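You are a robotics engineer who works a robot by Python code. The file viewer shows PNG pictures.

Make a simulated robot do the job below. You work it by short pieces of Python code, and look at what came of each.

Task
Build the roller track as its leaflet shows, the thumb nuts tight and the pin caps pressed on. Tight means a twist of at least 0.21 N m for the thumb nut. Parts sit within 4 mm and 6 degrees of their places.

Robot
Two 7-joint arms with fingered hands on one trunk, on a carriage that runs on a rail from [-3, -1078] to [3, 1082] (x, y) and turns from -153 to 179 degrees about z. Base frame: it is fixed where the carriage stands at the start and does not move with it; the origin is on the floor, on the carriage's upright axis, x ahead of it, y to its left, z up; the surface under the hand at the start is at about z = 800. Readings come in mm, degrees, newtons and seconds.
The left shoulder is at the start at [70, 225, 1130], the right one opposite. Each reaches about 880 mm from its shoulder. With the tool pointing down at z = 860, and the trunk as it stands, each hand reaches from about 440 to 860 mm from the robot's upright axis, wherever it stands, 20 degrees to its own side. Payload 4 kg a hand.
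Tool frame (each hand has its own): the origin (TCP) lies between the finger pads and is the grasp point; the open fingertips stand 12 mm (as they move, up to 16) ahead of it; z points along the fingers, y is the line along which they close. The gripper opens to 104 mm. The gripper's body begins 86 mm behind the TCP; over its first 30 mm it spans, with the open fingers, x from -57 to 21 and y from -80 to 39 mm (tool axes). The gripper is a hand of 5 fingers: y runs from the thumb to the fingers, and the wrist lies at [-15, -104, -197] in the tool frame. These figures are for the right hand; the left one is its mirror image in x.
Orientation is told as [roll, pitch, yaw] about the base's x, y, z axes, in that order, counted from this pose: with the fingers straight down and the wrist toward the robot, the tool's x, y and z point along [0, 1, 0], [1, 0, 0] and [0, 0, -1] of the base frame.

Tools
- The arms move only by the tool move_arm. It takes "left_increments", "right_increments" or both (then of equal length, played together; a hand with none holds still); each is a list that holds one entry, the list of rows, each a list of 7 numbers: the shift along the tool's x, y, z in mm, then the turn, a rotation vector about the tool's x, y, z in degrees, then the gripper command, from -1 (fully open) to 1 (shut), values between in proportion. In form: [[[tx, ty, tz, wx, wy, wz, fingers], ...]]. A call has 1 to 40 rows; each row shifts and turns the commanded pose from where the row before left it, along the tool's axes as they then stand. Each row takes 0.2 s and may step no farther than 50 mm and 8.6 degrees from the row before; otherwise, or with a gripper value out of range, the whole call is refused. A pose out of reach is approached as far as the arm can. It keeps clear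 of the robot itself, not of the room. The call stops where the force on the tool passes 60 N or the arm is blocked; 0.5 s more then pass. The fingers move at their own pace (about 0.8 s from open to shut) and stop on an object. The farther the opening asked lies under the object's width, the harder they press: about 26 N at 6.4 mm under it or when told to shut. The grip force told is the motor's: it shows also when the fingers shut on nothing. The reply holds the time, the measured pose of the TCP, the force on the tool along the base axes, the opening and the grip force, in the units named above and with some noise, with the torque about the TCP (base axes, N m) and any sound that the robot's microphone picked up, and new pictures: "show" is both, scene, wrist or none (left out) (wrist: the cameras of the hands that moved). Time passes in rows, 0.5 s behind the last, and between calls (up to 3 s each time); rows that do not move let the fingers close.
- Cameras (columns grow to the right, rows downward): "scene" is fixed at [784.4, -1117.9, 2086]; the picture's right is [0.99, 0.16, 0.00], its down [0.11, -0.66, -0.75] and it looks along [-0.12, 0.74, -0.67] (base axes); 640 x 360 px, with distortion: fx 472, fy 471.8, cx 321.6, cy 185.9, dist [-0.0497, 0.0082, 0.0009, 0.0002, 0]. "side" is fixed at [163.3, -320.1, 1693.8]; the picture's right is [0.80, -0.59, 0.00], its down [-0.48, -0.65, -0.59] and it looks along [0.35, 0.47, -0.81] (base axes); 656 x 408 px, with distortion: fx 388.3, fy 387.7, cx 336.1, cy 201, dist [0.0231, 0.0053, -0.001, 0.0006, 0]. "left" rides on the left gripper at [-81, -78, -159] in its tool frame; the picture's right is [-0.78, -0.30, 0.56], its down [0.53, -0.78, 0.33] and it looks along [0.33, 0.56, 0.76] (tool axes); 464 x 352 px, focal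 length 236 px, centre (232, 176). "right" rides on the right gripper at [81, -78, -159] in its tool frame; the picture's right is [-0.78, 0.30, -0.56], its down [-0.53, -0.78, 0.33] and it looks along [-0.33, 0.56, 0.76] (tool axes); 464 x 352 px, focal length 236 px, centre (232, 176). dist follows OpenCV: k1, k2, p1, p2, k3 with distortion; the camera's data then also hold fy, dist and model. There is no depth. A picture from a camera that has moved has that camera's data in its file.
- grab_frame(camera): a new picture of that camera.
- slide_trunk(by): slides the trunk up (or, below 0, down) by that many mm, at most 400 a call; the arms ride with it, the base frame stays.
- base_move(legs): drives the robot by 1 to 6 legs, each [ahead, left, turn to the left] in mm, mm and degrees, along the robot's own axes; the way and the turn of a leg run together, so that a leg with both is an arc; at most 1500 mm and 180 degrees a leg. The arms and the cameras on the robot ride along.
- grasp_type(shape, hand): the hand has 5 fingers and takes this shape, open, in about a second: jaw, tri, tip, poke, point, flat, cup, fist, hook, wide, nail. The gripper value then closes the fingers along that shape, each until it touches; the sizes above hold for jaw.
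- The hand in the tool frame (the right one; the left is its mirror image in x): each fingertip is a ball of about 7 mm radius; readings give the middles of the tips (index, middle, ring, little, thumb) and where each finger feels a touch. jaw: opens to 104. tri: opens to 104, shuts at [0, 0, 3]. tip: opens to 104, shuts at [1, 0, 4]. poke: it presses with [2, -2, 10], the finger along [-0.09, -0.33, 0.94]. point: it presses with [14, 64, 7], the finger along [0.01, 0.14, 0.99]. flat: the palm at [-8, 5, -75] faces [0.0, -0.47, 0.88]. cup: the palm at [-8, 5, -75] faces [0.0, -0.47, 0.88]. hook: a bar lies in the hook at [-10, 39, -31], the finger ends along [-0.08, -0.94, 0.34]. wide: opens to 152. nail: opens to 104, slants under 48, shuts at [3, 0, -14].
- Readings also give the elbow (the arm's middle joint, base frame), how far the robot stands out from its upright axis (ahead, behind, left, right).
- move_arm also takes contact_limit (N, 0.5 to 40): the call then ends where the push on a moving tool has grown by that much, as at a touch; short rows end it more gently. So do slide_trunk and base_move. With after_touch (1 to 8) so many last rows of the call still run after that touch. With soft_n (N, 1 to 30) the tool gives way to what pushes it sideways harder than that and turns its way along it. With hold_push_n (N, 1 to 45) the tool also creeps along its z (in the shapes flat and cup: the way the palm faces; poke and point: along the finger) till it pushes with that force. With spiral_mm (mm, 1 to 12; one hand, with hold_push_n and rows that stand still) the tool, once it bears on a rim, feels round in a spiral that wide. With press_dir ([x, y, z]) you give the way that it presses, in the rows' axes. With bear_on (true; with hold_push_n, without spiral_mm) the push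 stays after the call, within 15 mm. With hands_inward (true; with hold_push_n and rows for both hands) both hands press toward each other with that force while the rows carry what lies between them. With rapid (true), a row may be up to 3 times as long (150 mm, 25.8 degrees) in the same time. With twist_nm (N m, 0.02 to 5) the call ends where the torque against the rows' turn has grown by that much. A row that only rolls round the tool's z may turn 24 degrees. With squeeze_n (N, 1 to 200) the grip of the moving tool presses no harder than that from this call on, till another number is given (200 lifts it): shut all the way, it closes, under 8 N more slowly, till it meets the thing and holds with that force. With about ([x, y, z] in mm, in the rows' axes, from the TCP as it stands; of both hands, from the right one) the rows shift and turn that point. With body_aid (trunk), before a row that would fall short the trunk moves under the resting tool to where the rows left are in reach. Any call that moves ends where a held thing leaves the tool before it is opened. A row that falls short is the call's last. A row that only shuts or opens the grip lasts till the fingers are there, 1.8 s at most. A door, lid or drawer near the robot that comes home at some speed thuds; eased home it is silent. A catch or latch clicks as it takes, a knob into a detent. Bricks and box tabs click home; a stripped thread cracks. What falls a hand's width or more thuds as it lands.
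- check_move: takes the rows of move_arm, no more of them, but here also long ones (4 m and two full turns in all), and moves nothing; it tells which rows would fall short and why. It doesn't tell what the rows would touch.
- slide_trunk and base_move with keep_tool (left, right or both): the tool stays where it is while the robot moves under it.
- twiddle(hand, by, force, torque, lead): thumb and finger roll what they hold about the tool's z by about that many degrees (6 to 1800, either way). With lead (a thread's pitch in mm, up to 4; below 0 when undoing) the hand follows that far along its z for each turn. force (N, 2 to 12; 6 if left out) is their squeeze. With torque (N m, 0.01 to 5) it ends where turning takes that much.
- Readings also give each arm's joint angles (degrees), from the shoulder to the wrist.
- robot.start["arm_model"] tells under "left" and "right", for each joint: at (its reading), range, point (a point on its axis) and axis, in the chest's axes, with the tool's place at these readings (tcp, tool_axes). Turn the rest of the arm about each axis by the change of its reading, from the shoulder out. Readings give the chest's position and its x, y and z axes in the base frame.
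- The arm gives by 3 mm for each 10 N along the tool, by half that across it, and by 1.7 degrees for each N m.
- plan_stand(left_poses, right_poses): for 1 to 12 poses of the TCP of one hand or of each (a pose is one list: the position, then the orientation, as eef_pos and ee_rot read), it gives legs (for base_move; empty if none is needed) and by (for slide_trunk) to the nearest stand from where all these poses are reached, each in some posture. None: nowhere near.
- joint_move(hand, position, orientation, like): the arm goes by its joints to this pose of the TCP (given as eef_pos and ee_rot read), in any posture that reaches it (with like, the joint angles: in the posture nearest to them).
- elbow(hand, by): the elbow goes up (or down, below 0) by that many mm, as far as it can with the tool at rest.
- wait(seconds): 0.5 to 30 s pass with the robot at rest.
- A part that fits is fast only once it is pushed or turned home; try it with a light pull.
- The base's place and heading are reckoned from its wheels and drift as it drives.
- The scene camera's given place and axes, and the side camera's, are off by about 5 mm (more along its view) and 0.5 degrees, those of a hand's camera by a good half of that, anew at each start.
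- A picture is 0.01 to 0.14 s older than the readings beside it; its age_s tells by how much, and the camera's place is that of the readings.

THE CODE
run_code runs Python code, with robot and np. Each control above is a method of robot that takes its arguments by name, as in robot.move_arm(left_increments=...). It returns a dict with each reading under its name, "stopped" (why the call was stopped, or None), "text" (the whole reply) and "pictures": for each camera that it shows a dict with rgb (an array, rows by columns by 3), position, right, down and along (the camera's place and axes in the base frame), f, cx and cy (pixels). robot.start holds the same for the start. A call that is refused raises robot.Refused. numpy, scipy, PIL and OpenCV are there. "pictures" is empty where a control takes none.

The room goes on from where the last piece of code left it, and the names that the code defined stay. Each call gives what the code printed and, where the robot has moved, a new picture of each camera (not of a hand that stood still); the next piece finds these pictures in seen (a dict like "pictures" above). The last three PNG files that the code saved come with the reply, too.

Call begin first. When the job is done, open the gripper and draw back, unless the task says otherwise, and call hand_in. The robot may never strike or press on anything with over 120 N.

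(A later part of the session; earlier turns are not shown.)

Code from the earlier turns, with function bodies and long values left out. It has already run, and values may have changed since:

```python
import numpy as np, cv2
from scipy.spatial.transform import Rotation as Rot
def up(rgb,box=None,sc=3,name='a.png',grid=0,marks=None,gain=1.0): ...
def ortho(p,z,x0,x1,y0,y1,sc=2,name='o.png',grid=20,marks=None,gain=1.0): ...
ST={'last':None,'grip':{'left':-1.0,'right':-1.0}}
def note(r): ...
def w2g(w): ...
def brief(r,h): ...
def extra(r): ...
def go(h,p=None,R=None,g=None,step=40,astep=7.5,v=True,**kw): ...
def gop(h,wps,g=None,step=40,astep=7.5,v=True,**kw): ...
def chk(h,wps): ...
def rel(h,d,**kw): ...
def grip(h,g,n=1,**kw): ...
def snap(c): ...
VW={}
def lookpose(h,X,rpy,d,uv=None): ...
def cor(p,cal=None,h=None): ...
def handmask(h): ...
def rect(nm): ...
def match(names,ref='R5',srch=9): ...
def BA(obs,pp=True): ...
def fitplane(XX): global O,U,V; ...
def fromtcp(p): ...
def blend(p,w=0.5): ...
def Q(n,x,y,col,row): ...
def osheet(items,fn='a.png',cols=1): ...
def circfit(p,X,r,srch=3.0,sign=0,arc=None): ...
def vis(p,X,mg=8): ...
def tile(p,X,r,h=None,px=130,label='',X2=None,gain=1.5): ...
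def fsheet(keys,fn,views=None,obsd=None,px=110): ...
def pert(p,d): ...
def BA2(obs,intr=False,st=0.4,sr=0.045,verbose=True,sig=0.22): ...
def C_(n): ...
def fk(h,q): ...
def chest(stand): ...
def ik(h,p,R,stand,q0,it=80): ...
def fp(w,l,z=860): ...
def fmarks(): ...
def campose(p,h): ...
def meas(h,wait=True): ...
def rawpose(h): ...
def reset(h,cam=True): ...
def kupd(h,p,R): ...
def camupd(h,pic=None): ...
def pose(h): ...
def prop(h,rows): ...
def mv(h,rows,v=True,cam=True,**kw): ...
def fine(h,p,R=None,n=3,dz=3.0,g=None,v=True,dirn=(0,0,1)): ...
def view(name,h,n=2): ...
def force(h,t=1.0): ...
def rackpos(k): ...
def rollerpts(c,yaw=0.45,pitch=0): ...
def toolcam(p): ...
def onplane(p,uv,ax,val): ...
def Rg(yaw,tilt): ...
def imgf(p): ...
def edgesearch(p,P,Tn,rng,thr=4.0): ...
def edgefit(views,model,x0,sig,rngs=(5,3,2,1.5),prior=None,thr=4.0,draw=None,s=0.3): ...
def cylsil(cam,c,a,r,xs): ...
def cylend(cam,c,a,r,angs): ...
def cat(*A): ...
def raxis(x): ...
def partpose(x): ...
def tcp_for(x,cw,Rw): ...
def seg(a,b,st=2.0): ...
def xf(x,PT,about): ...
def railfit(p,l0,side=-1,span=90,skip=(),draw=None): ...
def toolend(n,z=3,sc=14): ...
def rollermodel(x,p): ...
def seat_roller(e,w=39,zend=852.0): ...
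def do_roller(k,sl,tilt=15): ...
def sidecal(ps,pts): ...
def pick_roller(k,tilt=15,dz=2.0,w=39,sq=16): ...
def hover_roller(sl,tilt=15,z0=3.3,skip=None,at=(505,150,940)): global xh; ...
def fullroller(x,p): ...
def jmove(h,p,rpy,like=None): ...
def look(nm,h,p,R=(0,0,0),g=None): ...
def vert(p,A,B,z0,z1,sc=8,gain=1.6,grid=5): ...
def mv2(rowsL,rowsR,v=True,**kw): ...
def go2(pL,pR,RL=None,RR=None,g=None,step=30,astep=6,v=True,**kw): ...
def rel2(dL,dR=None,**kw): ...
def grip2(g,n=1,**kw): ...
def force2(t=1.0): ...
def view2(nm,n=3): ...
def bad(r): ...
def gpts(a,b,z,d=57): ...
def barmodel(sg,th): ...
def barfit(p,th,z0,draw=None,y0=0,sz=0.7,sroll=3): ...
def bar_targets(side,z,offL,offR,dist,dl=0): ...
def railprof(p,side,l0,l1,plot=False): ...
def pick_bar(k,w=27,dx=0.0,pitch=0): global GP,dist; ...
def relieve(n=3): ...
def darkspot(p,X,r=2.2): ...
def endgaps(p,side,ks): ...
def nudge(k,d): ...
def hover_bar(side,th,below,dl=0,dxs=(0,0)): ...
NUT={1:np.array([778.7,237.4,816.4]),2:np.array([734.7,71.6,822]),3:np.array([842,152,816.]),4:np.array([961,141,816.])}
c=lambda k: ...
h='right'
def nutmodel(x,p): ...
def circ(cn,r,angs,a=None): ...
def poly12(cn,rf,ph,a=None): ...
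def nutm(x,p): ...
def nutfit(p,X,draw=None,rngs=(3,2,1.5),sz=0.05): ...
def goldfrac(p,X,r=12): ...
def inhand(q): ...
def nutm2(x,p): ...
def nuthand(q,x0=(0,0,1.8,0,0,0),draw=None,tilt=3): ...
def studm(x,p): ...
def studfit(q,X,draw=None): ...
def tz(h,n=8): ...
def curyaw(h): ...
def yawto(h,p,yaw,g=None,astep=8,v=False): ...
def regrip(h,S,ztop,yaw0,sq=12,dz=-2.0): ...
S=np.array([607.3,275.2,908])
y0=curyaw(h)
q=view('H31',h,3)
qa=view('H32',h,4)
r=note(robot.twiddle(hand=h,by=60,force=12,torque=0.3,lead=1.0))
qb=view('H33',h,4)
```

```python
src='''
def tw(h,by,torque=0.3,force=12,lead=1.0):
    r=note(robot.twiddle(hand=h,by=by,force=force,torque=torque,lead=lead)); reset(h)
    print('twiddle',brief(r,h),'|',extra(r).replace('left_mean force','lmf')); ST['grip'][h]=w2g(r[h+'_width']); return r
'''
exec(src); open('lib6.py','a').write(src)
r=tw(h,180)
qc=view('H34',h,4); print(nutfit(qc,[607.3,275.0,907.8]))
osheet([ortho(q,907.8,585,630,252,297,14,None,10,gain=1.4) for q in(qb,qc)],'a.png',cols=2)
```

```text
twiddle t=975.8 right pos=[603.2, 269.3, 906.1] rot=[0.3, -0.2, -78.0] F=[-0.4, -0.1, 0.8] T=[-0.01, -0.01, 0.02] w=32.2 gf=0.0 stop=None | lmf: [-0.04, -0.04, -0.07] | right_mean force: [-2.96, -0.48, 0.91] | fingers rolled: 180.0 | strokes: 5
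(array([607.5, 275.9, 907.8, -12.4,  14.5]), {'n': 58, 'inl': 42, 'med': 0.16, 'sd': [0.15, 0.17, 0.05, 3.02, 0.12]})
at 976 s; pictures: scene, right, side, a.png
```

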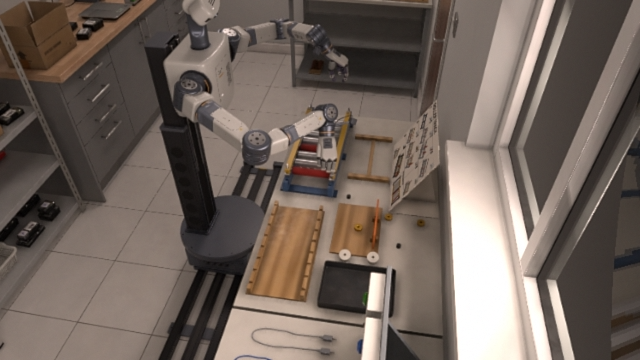

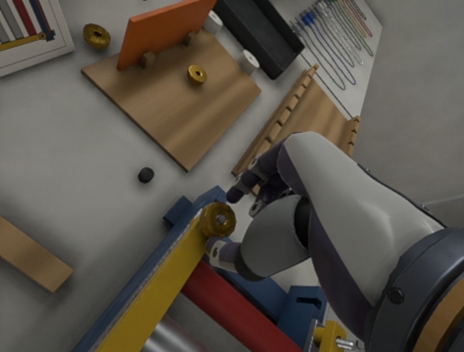

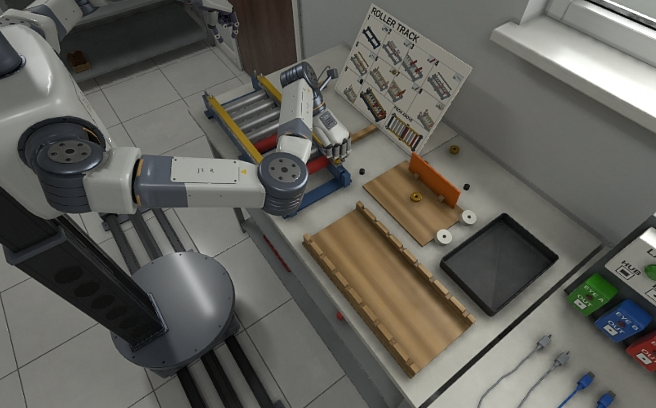

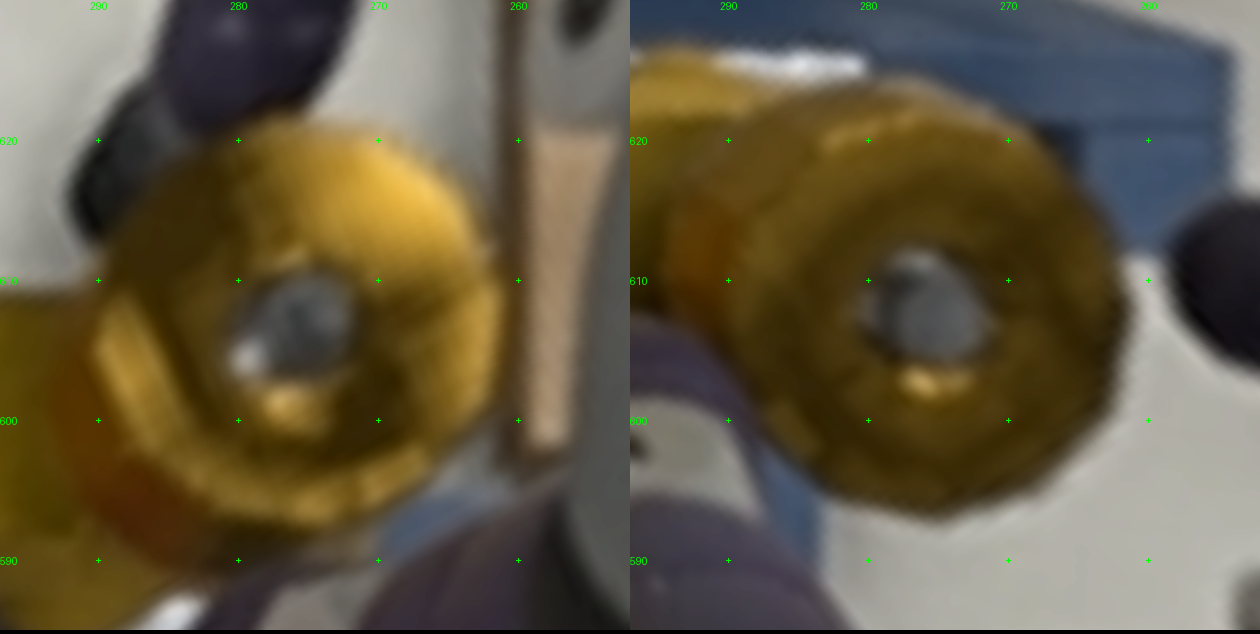

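```python
r=grip(h,w2g(48),2)
r=yawto(h,(607.3,275,906.5),-78); r=rel(h,(0,0,40),step=15)
r=yawto(h,(607.3,275,950),15)
r=note(robot.grasp_type(shape='tri',hand=h)); reset(h); ST['grip'][h]=-1; print(r['right_fingertips'])
r=grip(h,w2g(44),2); print(r['right_fingertips'])
r=grip(h,w2g(28),2); print(r['right_fingertips'])
r=grip(h,w2g(44),2)
q=view('H35',h,3); up(q,(140,110,340,310),4,'a.png',gain=1.5)
```

```text
t=977.3 right pos=[603.2, 269.2, 906.1] rot=[0.3, -0.2, -78.0] F=[0.1, 0.4, 0.7] T=[0.0, -0.01, -0.02] w=45.6 gf=0.1 stop=None est [602.8 270.4 906.2] left_mean force: [-0.25, -0.07, 0.21] | right_mean force: [-0.18, 0.11, 0.02]
t=979.1 right pos=[608.3, 274.8, 946.7] rot=[0.0, 0.0, -78.2] F=[-1.0, -0.5, -1.0] T=[0.0, -0.03, 0.02] w=45.6 gf=0.0 stop=None est [607.4 275.2 946.9] 
[[8.5, 58.7, 2.5], [-8.7, 53.0, 4.0], [-24.7, -7.7, -55.2], [-35.8, -8.3, -62.6], [0.7, -59.4, 0.6]]
t=985.1 right pos=[608.6, 275.2, 950.8] rot=[-0.2, 0.2, 14.9] F=[0.1, -0.1, -0.3] T=[0.0, 0.01, 0.0] w=43.1 gf=0.0 stop=None est [608.4 275.  950.3] left_mean force: [-0.3, 0.11, -0.03] | right_mean force: [0.0, -0.04, -0.13]
[[7.7, 29.4, 4.2], [-9.2, 29.4, 4.0], [-24.7, -7.7, -55.2], [-36.2, -7.7, -61.1], [-0.5, -29.9, 3.4]]
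t=986.5 right pos=[608.6, 275.2, 950.9] rot=[-0.2, 0.2, 14.9] F=[-0.1, -0.4, -0.4] T=[0.02, 0.0, 0.01] w=28.4 gf=0.0 stop=None est [608.4 275.  950.3] left_mean force: [-0.06, 0.03, -0.27] | right_mean force: [0.03, 0.0, -0.06]
[[8.0, 20.6, 4.2], [-9.4, 20.4, 4.2], [-24.7, -7.7, -55.2], [-37.4, -7.8, -62.4], [0.1, -20.6, 2.6]]
t=987.5 right pos=[608.6, 275.2, 950.8] rot=[-0.2, 0.2, 14.9] F=[0.0, 0.4, 0.5] T=[0.02, 0.02, 0.0] w=43.4 gf=0.1 stop=None est [608.4 275.  950.3] left_mean force: [0.0, -0.03, -0.18] | right_mean force: [0.21, 0.22, -0.22]
at 988 s; pictures: scene, right, side, a.png
```

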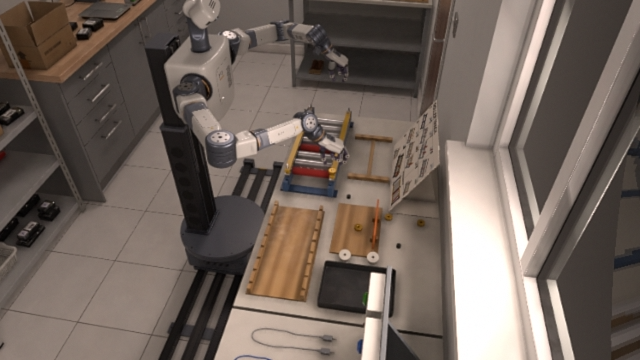

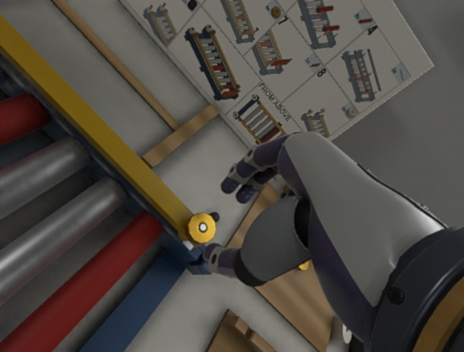

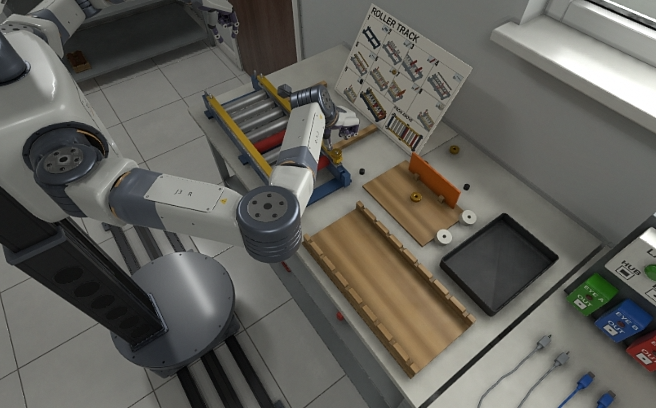

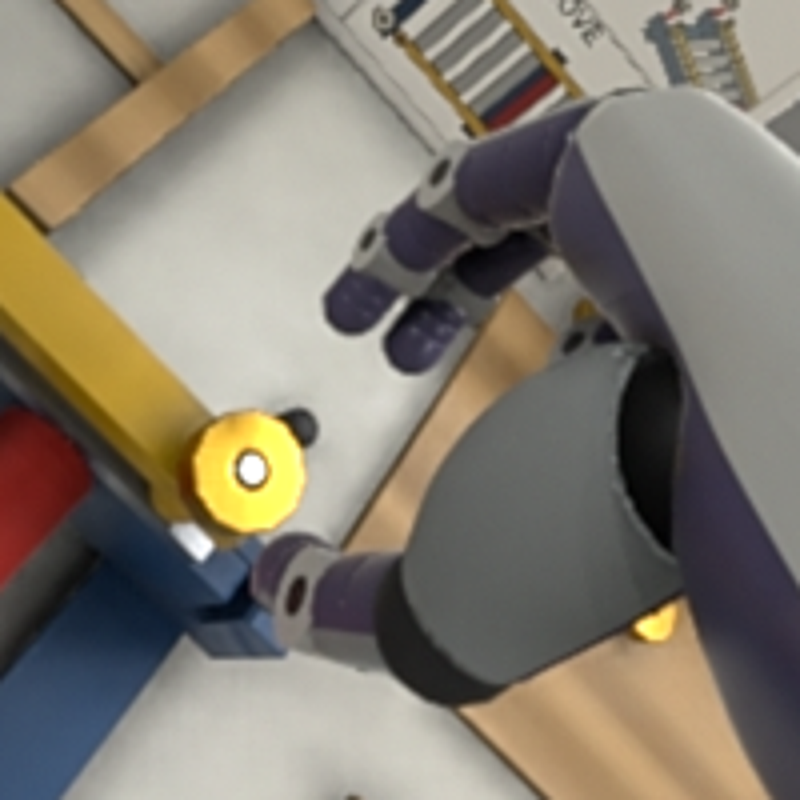

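```python
x,i=nutfit(q,[607.3,275.0,907.6]); print(x,i)
yaw=15+((x[3]-15+15)%30-15)
r=go(h,(607.3,275.2,916),(0,0,yaw),step=10,contact_limit=4,v=False)
r=go(h,(607.3,275.2,906.4),(0,0,yaw),step=3,contact_limit=4)
qa=view('H36',h,4); print(nutfit(qa,[607.3,275.0,907.6]))
r=grip(h,w2g(33),1,v=False); r=grip(h,1,2,squeeze_n=200); print(tz(h,4),ST['last']['right_fingertips'])
y0=curyaw(h)
r=mv(h,[[0,0,0,0,0,3,1]]*15,twist_nm=0.28); print('turned',y0-curyaw(h),[note(robot.wait(seconds=0.5))['right_ft_torque'][2] for k in range(8)],ST['last']['right_fingertips'])
qb=view('H37',h,4); print(nutfit(qb,[607.3,275.0,907.6]))
osheet([ortho(q,907.6,585,630,252,297,14,None,10,gain=1.4) for q in(qa,qb)],'a.png',cols=2)
```

```text
[607.7 275.2 907.6 -11.5  14.3] {'n': 63, 'inl': 52, 'med': 0.11, 'sd': [0.14, 0.14, 0.05, 2.86, 0.1]}
t=991.0 right pos=[607.3, 275.8, 907.8] rot=[0.0, 0.2, 18.4] F=[0.2, -0.7, 0.2] T=[-0.03, 0.01, -0.02] w=43.4 gf=0.1 stop=None est [607.4 275.4 906.5] 
(array([607.6, 274.2, 907.6, -14.2,  14.2]), {'n': 63, 'inl': 50, 'med': 0.22, 'sd': [0.16, 0.13, 0.05, 2.82, 0.1]})
t=993.9 right pos=[607.1, 275.6, 906.4] rot=[0.0, -0.2, 18.3] F=[-0.4, -1.0, -0.4] T=[0.0, 0.07, -0.09] w=18.0 gf=26.0 stop=None est [607.3 275.4 906.6] left_mean force: [0.06, 0.04, 0.18] | right_mean force: [0.28, 0.08, 0.3] | right_touch: [[6.8, 11.7, 3.7], [-5.3, 15.0, 4.7], -, -, [0.3, -13.8, 3.7]]
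([-0.028, 0.008, -0.028], [0.1, -1.1, 0.1]) [[10.5, 16.9, 4.5], [-8.3, 16.2, 4.0], [-25.4, -4.7, -65.4], [-37.0, -5.5, -70.4], [1.2, -18.1, 2.8]]
t=998.8 right pos=[606.4, 274.5, 907.1] rot=[0.4, -0.2, -3.3] F=[0.4, -3.0, 0.2] T=[0.04, -0.02, 0.28] w=15.1 gf=25.6 stop=stopped in row 9 (right hand): the torque grew by the amount asked; the commanded pose is now the measured one est [606.2 274.  906.5] right_touch: [[9.1, 13.0, 3.9], [-6.5, 13.6, 3.3], -, -, [-0.2, -14.2, 2.5]] | stopped in row 9 (right hand): the torque grew by the amount asked; the commanded pose is now the measured one
turned 21.64924673793156 [0.31, 0.34, 0.3, 0.29, 0.3, 0.28, 0.28, 0.32] [[9.5, 17.3, 4.7], [-8.7, 16.3, 4.3], [-24.6, -4.4, -65.3], [-37.0, -4.4, -71.6], [0.0, -17.9, 2.5]]
(array([606.5, 275.5, 907.6,  10.2,  13.9]), {'n': 63, 'inl': 45, 'med': 0.35, 'sd': [0.18, 0.15, 0.05, 3.43, 0.11]})
at 1003 s; pictures: scene, right, side, a.png
```

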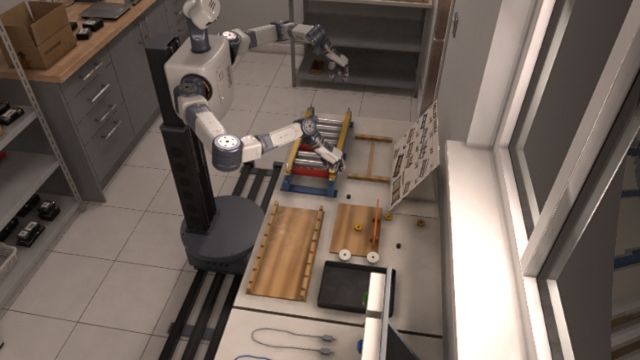

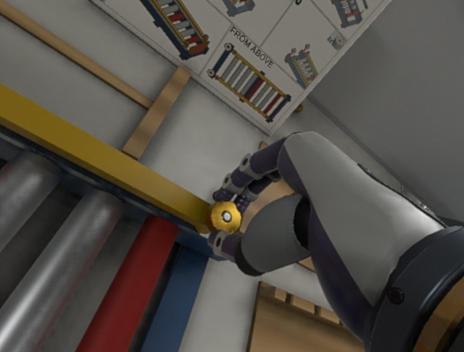

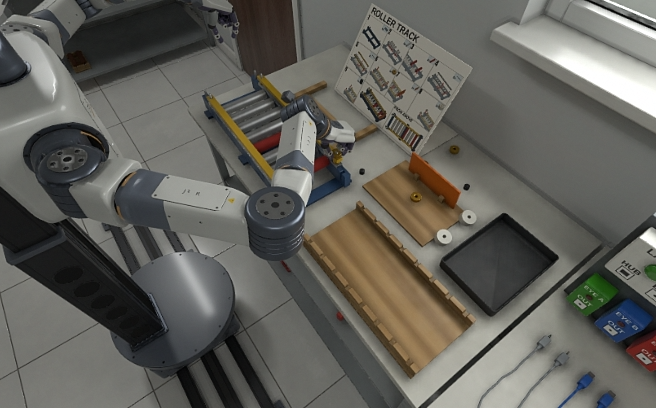

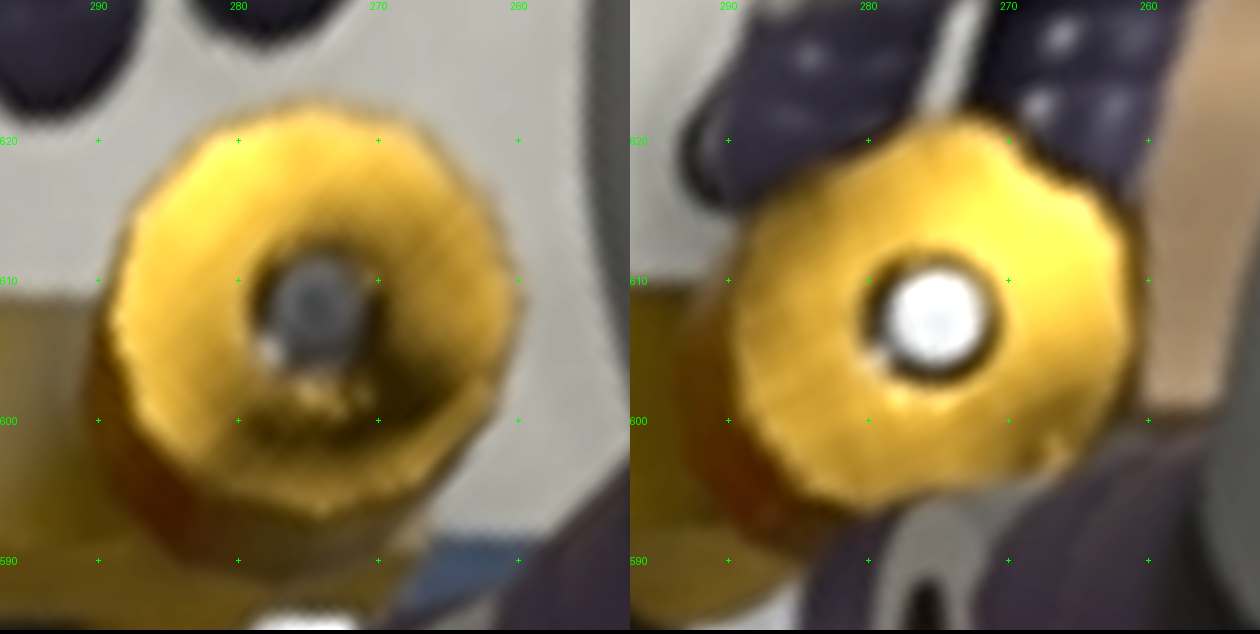

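```python
r=grip(h,w2g(44),2)
r=go(h,(607.3,275.0,906.4),(0,0,18),v=False)
qc=view('H38',h,4); x,i=nutfit(qc,[607.3,275.0,907.6]); print(x,i)
yaw=15+((x[3]-15+15)%30-15)
r=go(h,(607.3,275.0,906.4),(0,0,yaw),v=False)
r=grip(h,w2g(33),1,v=False); r=grip(h,1,2,squeeze_n=200); print(tz(h,4),ST['last']['right_fingertips'])
y0=curyaw(h)
r=mv(h,[[0,0,0,0,0,2,1]]*20,twist_nm=0.26); print('turned',y0-curyaw(h),[note(robot.wait(seconds=0.5))['right_ft_torque'][2] for k in range(8)],ST['last']['right_fingertips'])
r=grip(h,w2g(44),2,v=False)
r=go(h,(607.3,275.0,906.4),(0,0,18),v=False)
qd=view('H39',h,4); x,i=nutfit(qd,[607.3,275.0,907.6]); print(x,i)
osheet([ortho(q,907.6,585,630,252,297,12,None,10,gain=1.4) for q in(qa,qc,qd)],'a.png',cols=3)
```

```text
t=1005.3 right pos=[607.0, 273.5, 906.6] rot=[0.4, -0.2, -3.3] F=[0.3, 0.3, -0.3] T=[-0.03, -0.01, 0.02] w=46.0 gf=0.1 stop=None est [606.7 273.3 906.3] left_mean force: [-0.16, -0.01, -0.03] | right_mean force: [0.32, -0.98, 0.28]
[606.6 274.1 907.6   4.8  14.1] {'n': 63, 'inl': 52, 'med': 0.23, 'sd': [0.15, 0.13, 0.05, 2.78, 0.09]}
t=1010.6 right pos=[607.1, 275.0, 906.5] rot=[-0.3, -0.1, 4.7] F=[-0.2, -1.7, 0.6] T=[0.0, -0.06, -0.02] w=20.7 gf=18.3 stop=None est [607.4 275.3 906.2] left_mean force: [-0.15, -0.04, 0.07] | right_mean force: [0.31, -0.42, 0.23] | right_touch: [[7.8, 13.2, 4.2], [-6.3, 12.7, 3.6], -, -, [1.5, -13.9, 2.8]]
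([-0.002, -0.002, -0.03], [0.0, -1.6, 0.0]) [[8.7, 17.6, 4.2], [-7.8, 16.6, 4.1], [-25.0, -4.9, -64.8], [-37.1, -5.2, -71.2], [-0.2, -17.8, 3.1]]
t=1015.5 right pos=[606.7, 275.2, 906.5] rot=[-0.2, -0.1, -9.6] F=[-0.9, -1.9, 0.0] T=[-0.01, -0.03, 0.27] w=17.9 gf=26.5 stop=stopped in row 9 (right hand): the torque grew by the amount asked; the commanded pose is now the measured one est [606.7 275.5 906.1] right_touch: [[7.6, 12.9, 4.3], [-6.1, 12.8, 3.8], -, -, [-1.5, -14.0, 2.1]] | stopped in row 9 (right hand): the torque grew by the amount asked; the commanded pose is now the measured one
turned 14.338731879371217 [0.29, 0.35, 0.31, 0.31, 0.35, 0.36, 0.36, 0.3] [[8.3, 16.9, 3.9], [-10.0, 15.6, 2.6], [-24.3, -3.8, -66.1], [-37.1, -5.2, -71.2], [0.3, -18.2, 2.9]]
[607.6 274.5 907.6  -0.5  14.1] {'n': 63, 'inl': 51, 'med': 0.18, 'sd': [0.14, 0.13, 0.05, 2.66, 0.09]}
at 1023 s; pictures: scene, right, side, a.png
```

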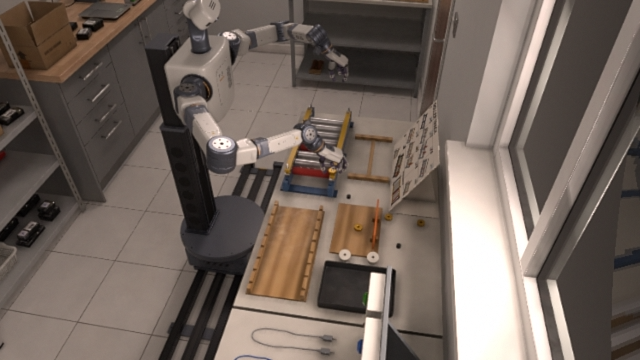

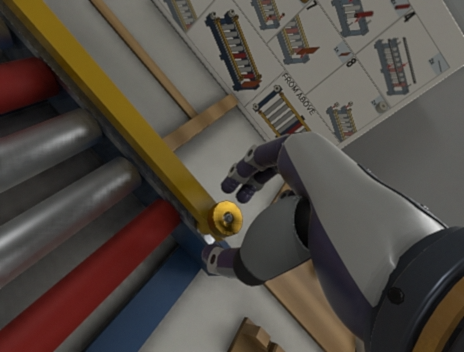

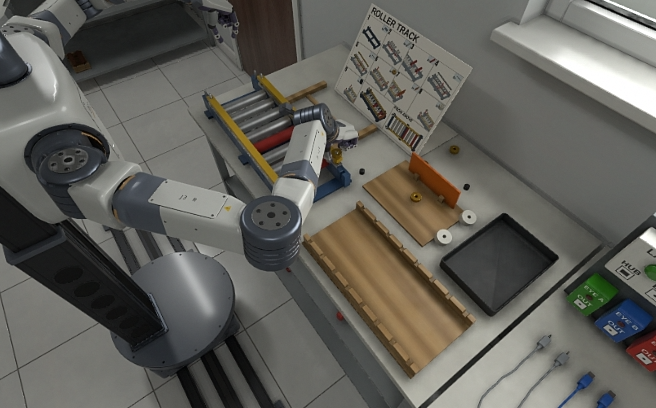

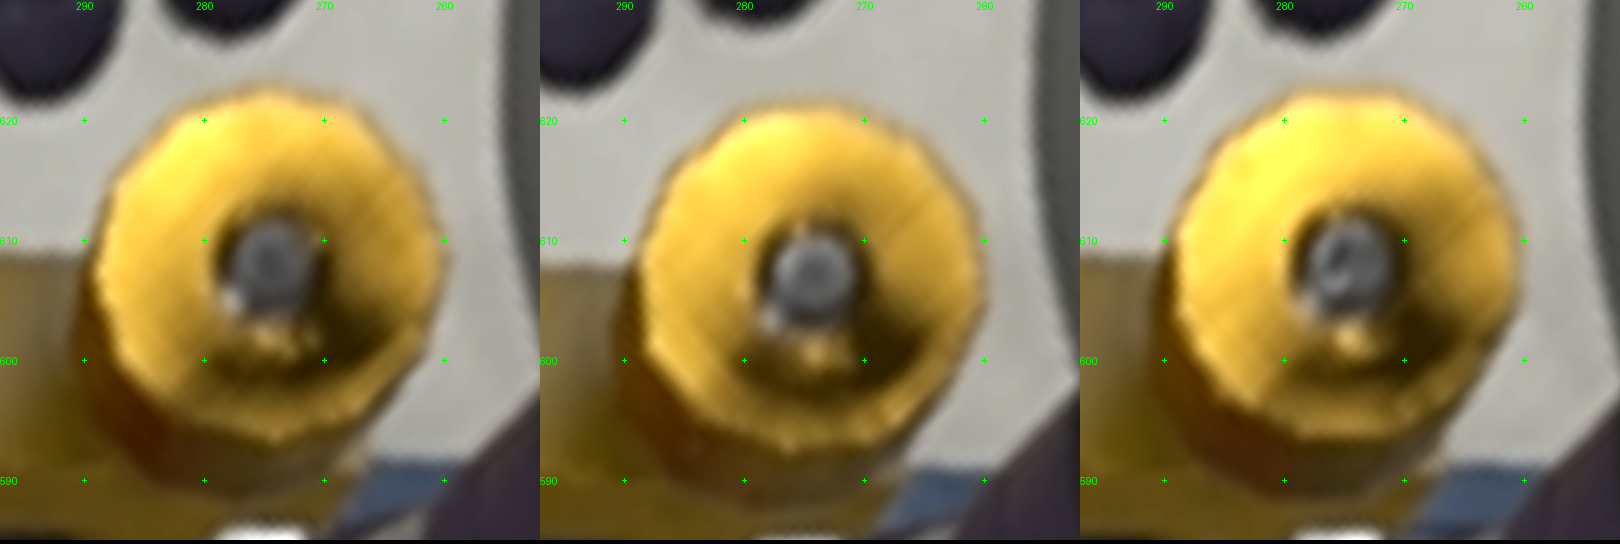

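```python
r=rel(h,(0,0,60),step=15)
r=note(robot.grasp_type(shape='tip',hand=h)); reset(h); ST['grip'][h]=-1
r=grip(h,w2g(46),2,v=False,squeeze_n=12)
X=NUT[2]
chk(h,[((690,150,965),(0,0,-45)),((X[0],X[1],930),(0,0,-90)),((X[0],X[1],820),(0,0,-90))])
r=gop(h,[((690,150,965),(0,0,-45)),((X[0],X[1],930),(0,0,-90))],step=30,astep=6)
q=view('I1',h,3); x,i=nutfit(q,X,'b.png'); print(x,i,ST['last']['right_joint angles'])
```

```text
t=1024.0 right pos=[607.0, 273.4, 965.3] rot=[-0.1, 0.0, 17.8] F=[0.1, 0.3, -0.5] T=[-0.01, 0.02, 0.02] w=45.1 gf=0.2 stop=None est [606.9 274.3 965.5] 
right hand would fall short: row 5 (row 5: the arm is stretched; short by 49.0 mm and 0.0 degrees; the last pose is in reach with the trunk moved by -100.0 mm; with body_aid the robot looks for a place from which the rows are in reach)
right fingertips at the last pose, as now bent (base frame): [[735.0, 44.0, 817.0], [726.0, 77.0, 868.0], [710.0, 80.0, 876.0], [698.0, 81.0, 883.0], [735.0, 105.0, 818.0]]
t=1031.4 right pos=[734.9, 71.7, 931.6] rot=[0.1, 0.3, -89.9] F=[0.0, -0.1, 0.9] T=[-0.02, -0.02, 0.02] w=46.2 gf=0.0 stop=None est [734.5  71.8 931.1] 
[733.7  71.5 822.4   7.6  14.4] {'n': 63, 'inl': 60, 'med': 0.18, 'sd': [0.17, 0.16, 0.05, 3.32, 0.12]} [87.5, 16.0, -91.5, 16.2, 54.5, -87.3, 91.5]
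at 1032 s; pictures: scene, right, side, b.png
```

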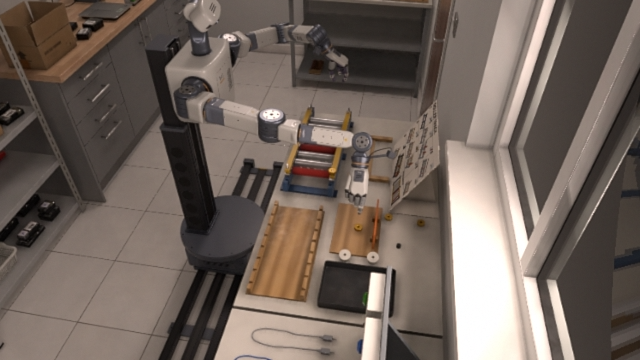

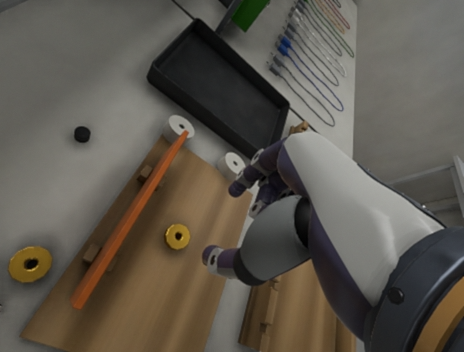

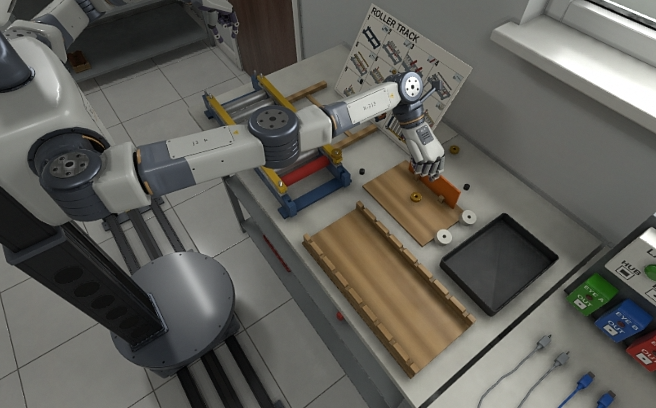

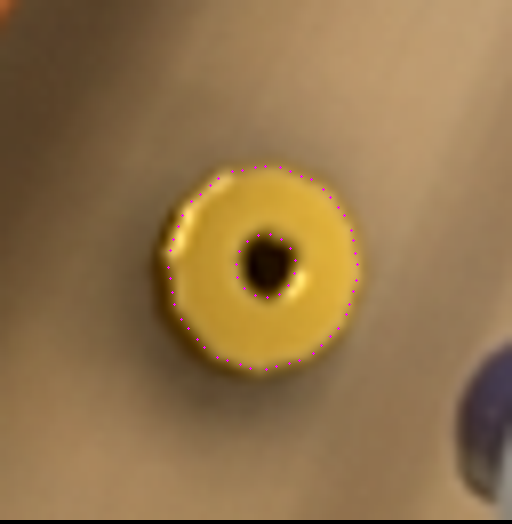

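```python
r=rel(h,(-25,0,15),v=False)
r=note(robot.slide_trunk(by=-110,keep_tool='both')); reset('left');reset('right'); print(brief(r,'left'));print(brief(r,h),extra(r),r['chest position'],r['right_elbow'],r['left_elbow'])
chk(h,[((X[0],X[1],930),(0,0,-82)),((X[0],X[1],818),(0,0,-82))])
```

```text
t=1034.7 left pos=[560.3, 780.0, 1017.9] rot=[0.0, -0.1, -0.3] F=[0.2, 1.0, 0.5] T=[-0.03, -0.01, -0.03] w=27.5 gf=0.0 stop=None
t=1034.7 right pos=[710.0, 73.1, 945.0] rot=[0.1, 0.2, -89.9] F=[-0.7, -0.8, 0.1] T=[0.05, 0.03, -0.02] w=46.2 gf=0.0 stop=None  [0.2, 502.3, 1052.0] [380.0, 140.8, 1099.1] [273.9, 1000.6, 1047.0]
every row is in reach
right fingertips at the last pose, as now bent (base frame): [[739.0, 42.0, 815.0], [725.0, 74.0, 865.0], [709.0, 75.0, 873.0], [697.0, 74.0, 880.0], [731.0, 102.0, 815.0]]
at 1035 s; pictures: scene, right, side
```

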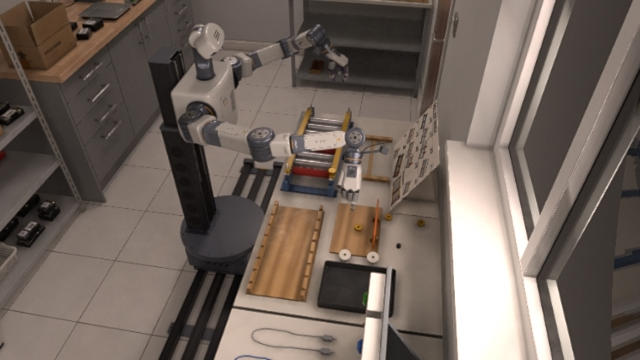

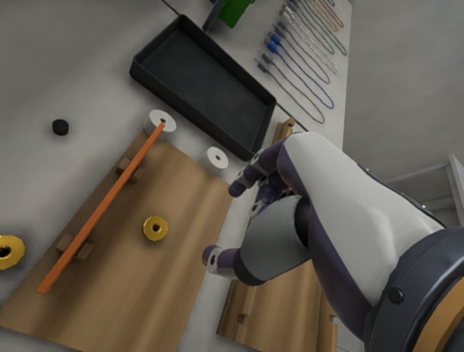

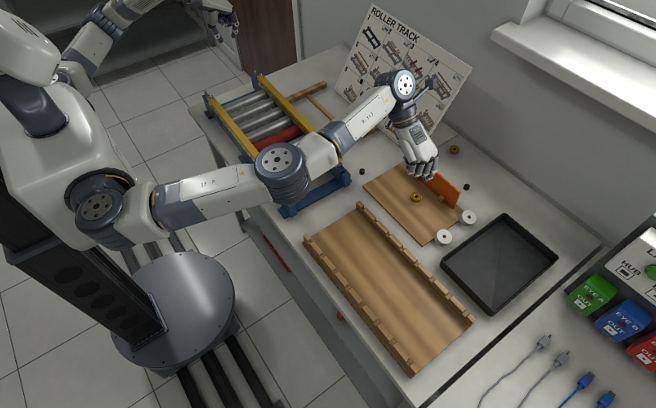

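```python
src='''
def picknut(h,X,yaw,nm,sq=12,hs=(50,28,10),dz=-1.7):
    X=np.array(X,float); est=[]
    for hz in hs:
        r=go(h,(X[0],X[1],X[2]+hz),(0,0,yaw),step=8,contact_limit=4,v=False)
        if bad(r): print('!!',r['stopped'],extra(r),pose(h)[0]); return False
        q=view(nm+str(hz),h,3); g=goldfrac(q,X); x,i=nutfit(q,X); print(hz,x,i['med'],i['inl'],g)
        if g<0.6 or np.linalg.norm(x[:2]-X[:2])>4: print('nut not there'); return False
        X[:2]=0.4*X[:2]+0.6*x[:2]; yaw+=0.6*((x[3]-yaw+15)%30-15)
    r=go(h,(X[0],X[1],X[2]+dz),(0,0,yaw),step=4,contact_limit=4,v=False)
    if bad(r): print('!!',r['stopped'],extra(r),pose(h)[0]); return False
    q=view(nm+'a',h,3); x,i=nuthand(q); print('before closing',x,i['med'],i['inl'],goldfrac(q,X))
    if goldfrac(q,X)<0.6 or np.linalg.norm(x[:2])>2.5: print('not centred'); return False
    r=grip(h,w2g(34),1,v=False); r=grip(h,1,1,squeeze_n=sq)
    q=view(nm+'b',h,3); print('closed',nuthand(q)[0],q['tips'][[0,4]])
    return r[h+'_width']>15
'''
exec(src); open('lib6.py','a').write(src)
r=go(h,(X[0],X[1],925),(0,0,-82.4),step=20)
ok=picknut(h,X,-82.4,'I'); print(ok,ST['last']['right_elbow'])
up(C_('Ib') if 'Ib' in VW else snap(h),(160,130,320,290),5,'a.png',gain=1.6)
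```

```text
t=1035.6 right pos=[734.4, 71.6, 924.6] rot=[-0.2, 0.0, -82.3] F=[0.1, 1.4, 0.3] T=[0.03, -0.01, 0.01] w=46.2 gf=0.1 stop=None est [734.5  71.9 924.9] 
50 [734.1  72.3 822.4   7.6  14.4] 0.16 60 1.0
28 [732.9  71.6 822.4   5.8  14.2] 0.13 61 1.0
10 [732.9  71.7 822.4 -10.8  14.5] 0.3 50 1.0
before closing [ 0.1 -1.2  1.8 -2.3 -0.1  2.6] 0.22 55 1.0
t=1046.3 right pos=[733.9, 71.5, 820.0] rot=[0.2, 0.0, -76.1] F=[-1.1, 0.1, -0.6] T=[0.01, -0.02, 0.01] w=23.7 gf=11.7 stop=None est [733.6  71.8 820.3] left_mean force: [0.16, 0.22, 0.03] | right_mean force: [-0.11, 0.37, 1.16] | right_touch: [[0.4, 14.0, 3.7], -, -, -, [1.1, -14.1, 4.5]]
closed [ 1.7 -1.1  1.8 -3.1 -0.2  2.6] [[  0.9  19.8   4.1]
 [ -0.3 -18.4   2.5]]
True [377.0, 128.4, 1044.2]
at 1047 s; pictures: scene, right, side, a.png
```

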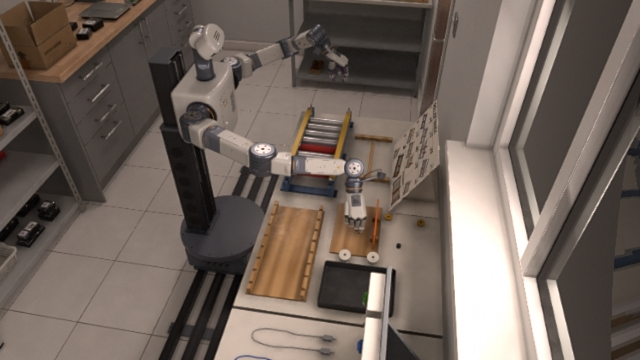

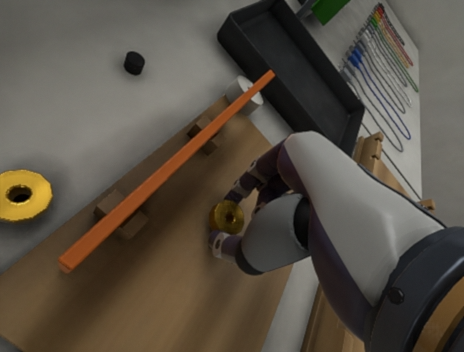

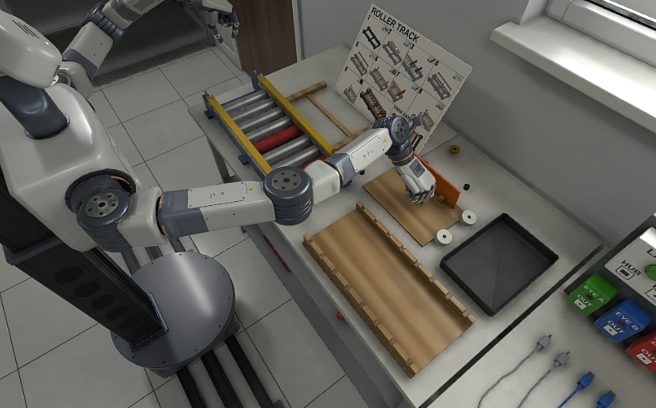

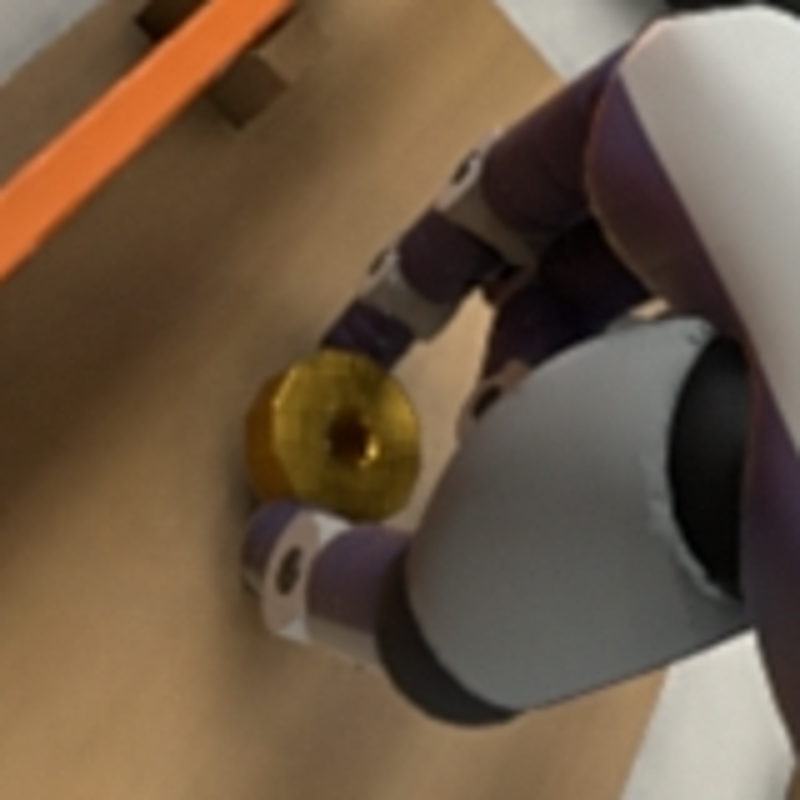

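```python
r=rel(h,(0,0,24),step=8); r=rel(h,(-20,0,100),step=20)
q=view('I2',h,3); print(nuthand(q,(0.5,-0.5,2.1,0,0,0),draw='b.png'),q['tips'][[0,4]])
r=go(h,(600,200,980),(0,0,-20),step=25,astep=6)
r=note(robot.slide_trunk(by=210,keep_tool='both')); reset('left');reset('right'); print(brief(r,h),extra(r),r['chest position'])
S=np.array([427.55,277.7,908])
chk(h,[((480,277,965),(0,0,0)),((S[0],S[1],950),(0,0,0)),((S[0],S[1],905),(0,0,0)),((S[0],S[1],905),(0,0,30)),((S[0],S[1],905),(0,0,-50))])
```

```text
t=1047.9 right pos=[734.3, 71.9, 845.0] rot=[0.1, 0.0, -76.1] F=[-0.2, -0.6, -1.0] T=[0.02, 0.01, 0.03] w=24.1 gf=12.1 stop=None est [733.9  71.8 844.3] right_touch: [[0.9, 15.4, 4.1], -, -, -, [0.9, -13.1, 3.1]]
t=1049.6 right pos=[713.9, 71.1, 945.0] rot=[0.2, 0.0, -76.1] F=[-0.8, 0.4, 0.1] T=[0.03, 0.0, -0.01] w=24.1 gf=12.2 stop=None est [714.   71.4 945. ] right_touch: [[0.8, 14.4, 4.0], -, -, -, [1.2, -13.1, 2.5]]
(array([ 1.6, -0.8,  2.1, -4. ,  0.3,  1.8]), {'n': 50, 'inl': 33, 'med': 0.36, 'sd': [0.22, 0.17, 0.1, 3.15, 2.05, 1.33]}) [[  0.9  19.8   4.1]
 [  0.1 -18.4   3.7]]
t=1052.5 right pos=[598.4, 199.9, 978.4] rot=[-0.1, -0.5, -19.9] F=[-1.1, 0.0, 0.0] T=[-0.01, -0.03, 0.02] w=24.1 gf=12.4 stop=None est [598.3 200.2 978.5] right_touch: [[0.6, 14.5, 4.4], -, -, -, [0.7, -13.0, 2.6]]
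t=1056.1 right pos=[598.3, 201.6, 978.1] rot=[0.1, -0.2, -20.0] F=[-0.1, 0.5, -0.4] T=[0.0, 0.0, 0.01] w=24.1 gf=12.2 stop=None right_touch: [[0.3, 14.6, 4.4], -, -, -, [0.9, -13.1, 3.7]] [1.6, 502.2, 1258.0]
every row is in reach
right fingertips at the last pose, as now bent (base frame): [[440.0, 263.0, 902.0], [419.0, 273.0, 965.0], [405.0, 265.0, 971.0], [395.0, 257.0, 976.0], [416.0, 292.0, 903.0]]
at 1056 s; pictures: scene, right, side, b.png
```

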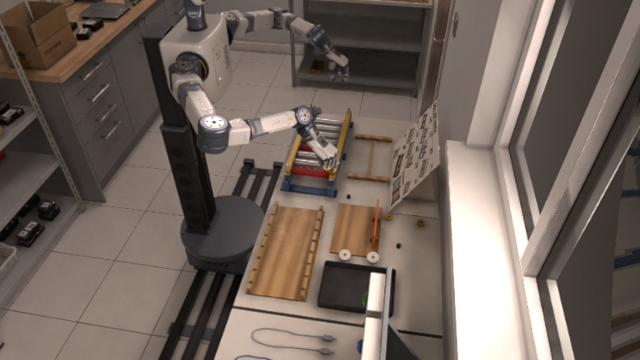

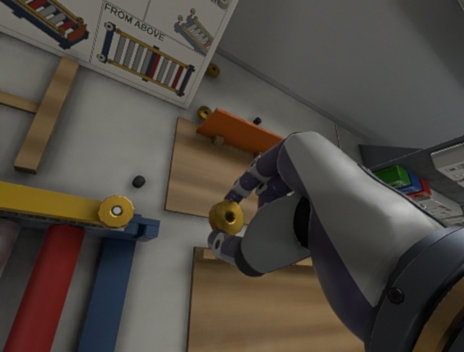

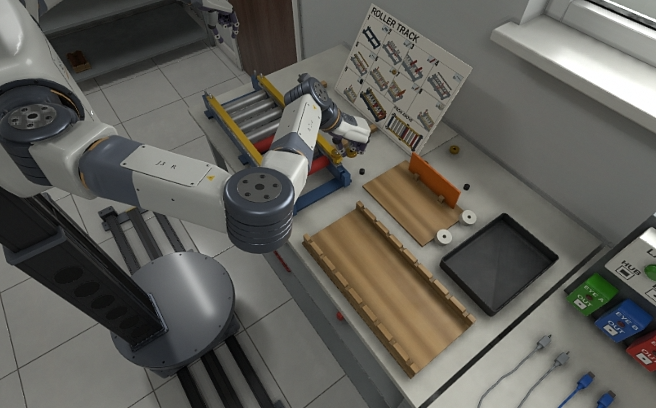

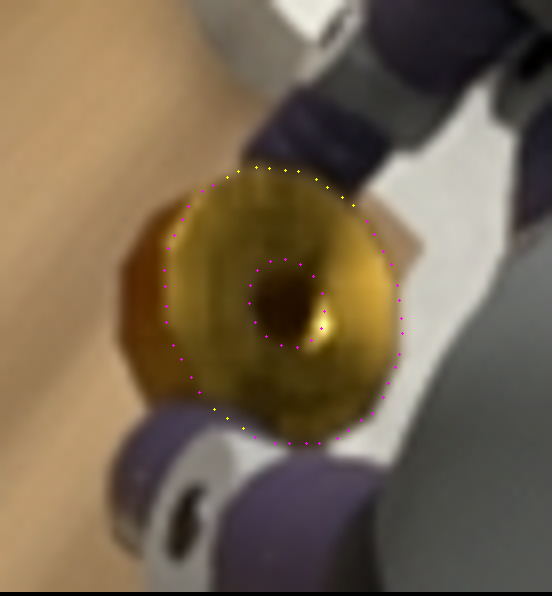

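```python
src='''
def aimstud(h,S,off,yaw,nm):
    S=np.array(S,float); Rz=Rot.from_euler('z',yaw,degrees=True).as_matrix(); o=Rz@np.array([off[0],off[1],0]); E=[]
    for z in(958,954,951):
        r=go(h,(S[0]-o[0],S[1]-o[1],z),(0,0,yaw),step=20,v=False)
        if bad(r): print('!!',r['stopped'],extra(r)); return None
        q=view(nm+str(z),h,3); x,i=studfit(q,S,'b.png'); print(z,x,i['med'],i['inl']); E.append(x)
    return np.mean(E,0),o
'''
exec(src); open('lib6.py','a').write(src)
r=go(h,(480,270,965),(0,0,0),step=25,astep=6); q=view('I3',h,3); print(studfit(q,S),nuthand(q,(1,-0.5,2.1,0,0,0))[0])
E,o=aimstud(h,S,(1.0,-0.3),0,'I'); print(E,o,nuthand(C_('I951'),(1,-0.5,2.1,0,0,0))[0],ST['last']['right_joint angles'])
```

```text
t=1058.0 right pos=[479.1, 267.9, 966.4] rot=[0.0, -0.2, -0.2] F=[0.1, -0.4, -1.2] T=[0.01, 0.06, -0.01] w=24.1 gf=11.6 stop=None est [478.9 268.5 966. ] right_touch: [[1.2, 14.3, 4.1], -, -, -, [0.6, -13.2, 3.2]]
(array([427.5, 278.7, 908. ]), {'n': 24, 'inl': 20, 'med': 0.17, 'sd': [0.19, 0.24, 0.05]}) [ 1.8 -1.   2.1 -4.5  0.7 -0.3]
958 [427.8 278.  908. ] 0.25 21
954 [427.6 277.8 908. ] 0.23 19
951 [427.5 278.1 908. ] 0.33 24
[427.6 278.  908. ] [ 1.  -0.3  0. ] [ 1.1 -1.2  2.1 -1.   0.6  0.2] [75.6, 66.5, -100.5, 137.5, 30.5, -70.9, 83.7]
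at 1062 s; pictures: scene, right, side, b.png
```

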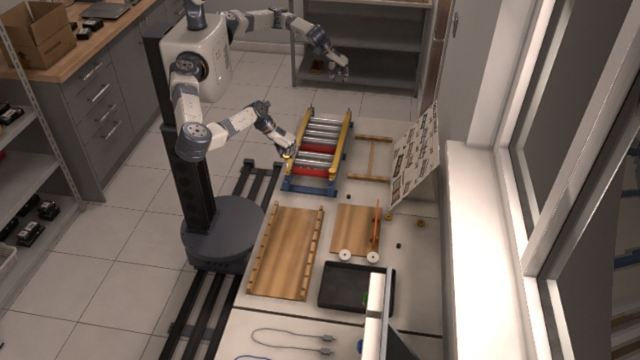

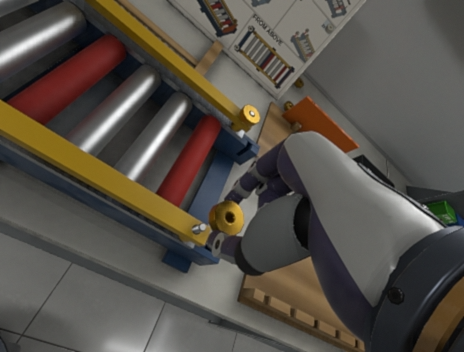

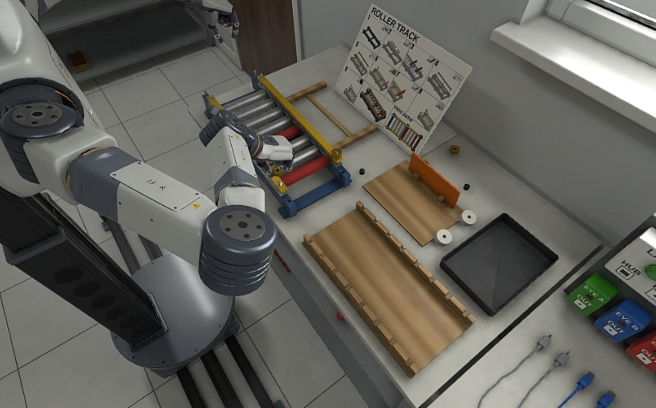

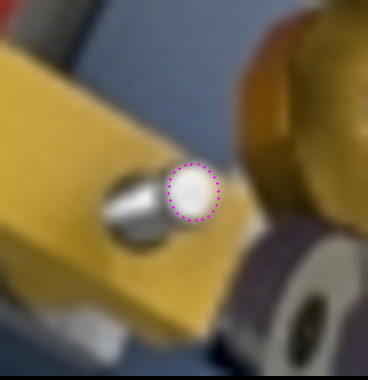

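```python
T=E-np.array([1.1,-0.7,0])
fine(h,(T[0],T[1],926),(0,0,0),n=3,dz=5)
r=go(h,(T[0],T[1],905),(0,0,0),step=1.0,contact_limit=3,v=False)
print(r['stopped'],pose(h)[0],force(h),ST['last']['right_ft_torque'],ST['last']['right_fingertips'])
q=view('I4',h,3); print(pose(h)[0],nuthand(q,(1,-0.5,2.1,0,0,0)))
up(q,(160,150,300,290),6,'a.png',gain=1.6)
```

```text
fine right est [426.5 278.8 925.7] [0.03, -0.06, -0.11] F [0.1, 0.1, -0.9] w 22.6
stopped in row 18 (right hand): the force on the tool changed by as much as was asked; the commanded pose now lies on the row's line, as far along as the tool got [426.6 279.1 909.4] [ 0.7  0.6 -0.5] [0.01, -0.06, -0.01] [[0.9, 19.0, 4.6], [-8.7, -2.6, -58.7], [-25.3, -5.0, -64.2], [-37.2, -4.7, -70.3], [1.3, -18.6, 2.8]]
[426.6 279.1 909.4] (array([ 1. , -0.8,  2.1, -2. ,  0.6,  1.8]), {'n': 50, 'inl': 47, 'med': 0.23, 'sd': [0.18, 0.16, 0.1, 3.24, 1.58, 1.4]})
at 1070 s; pictures: scene, right, side, a.png
```

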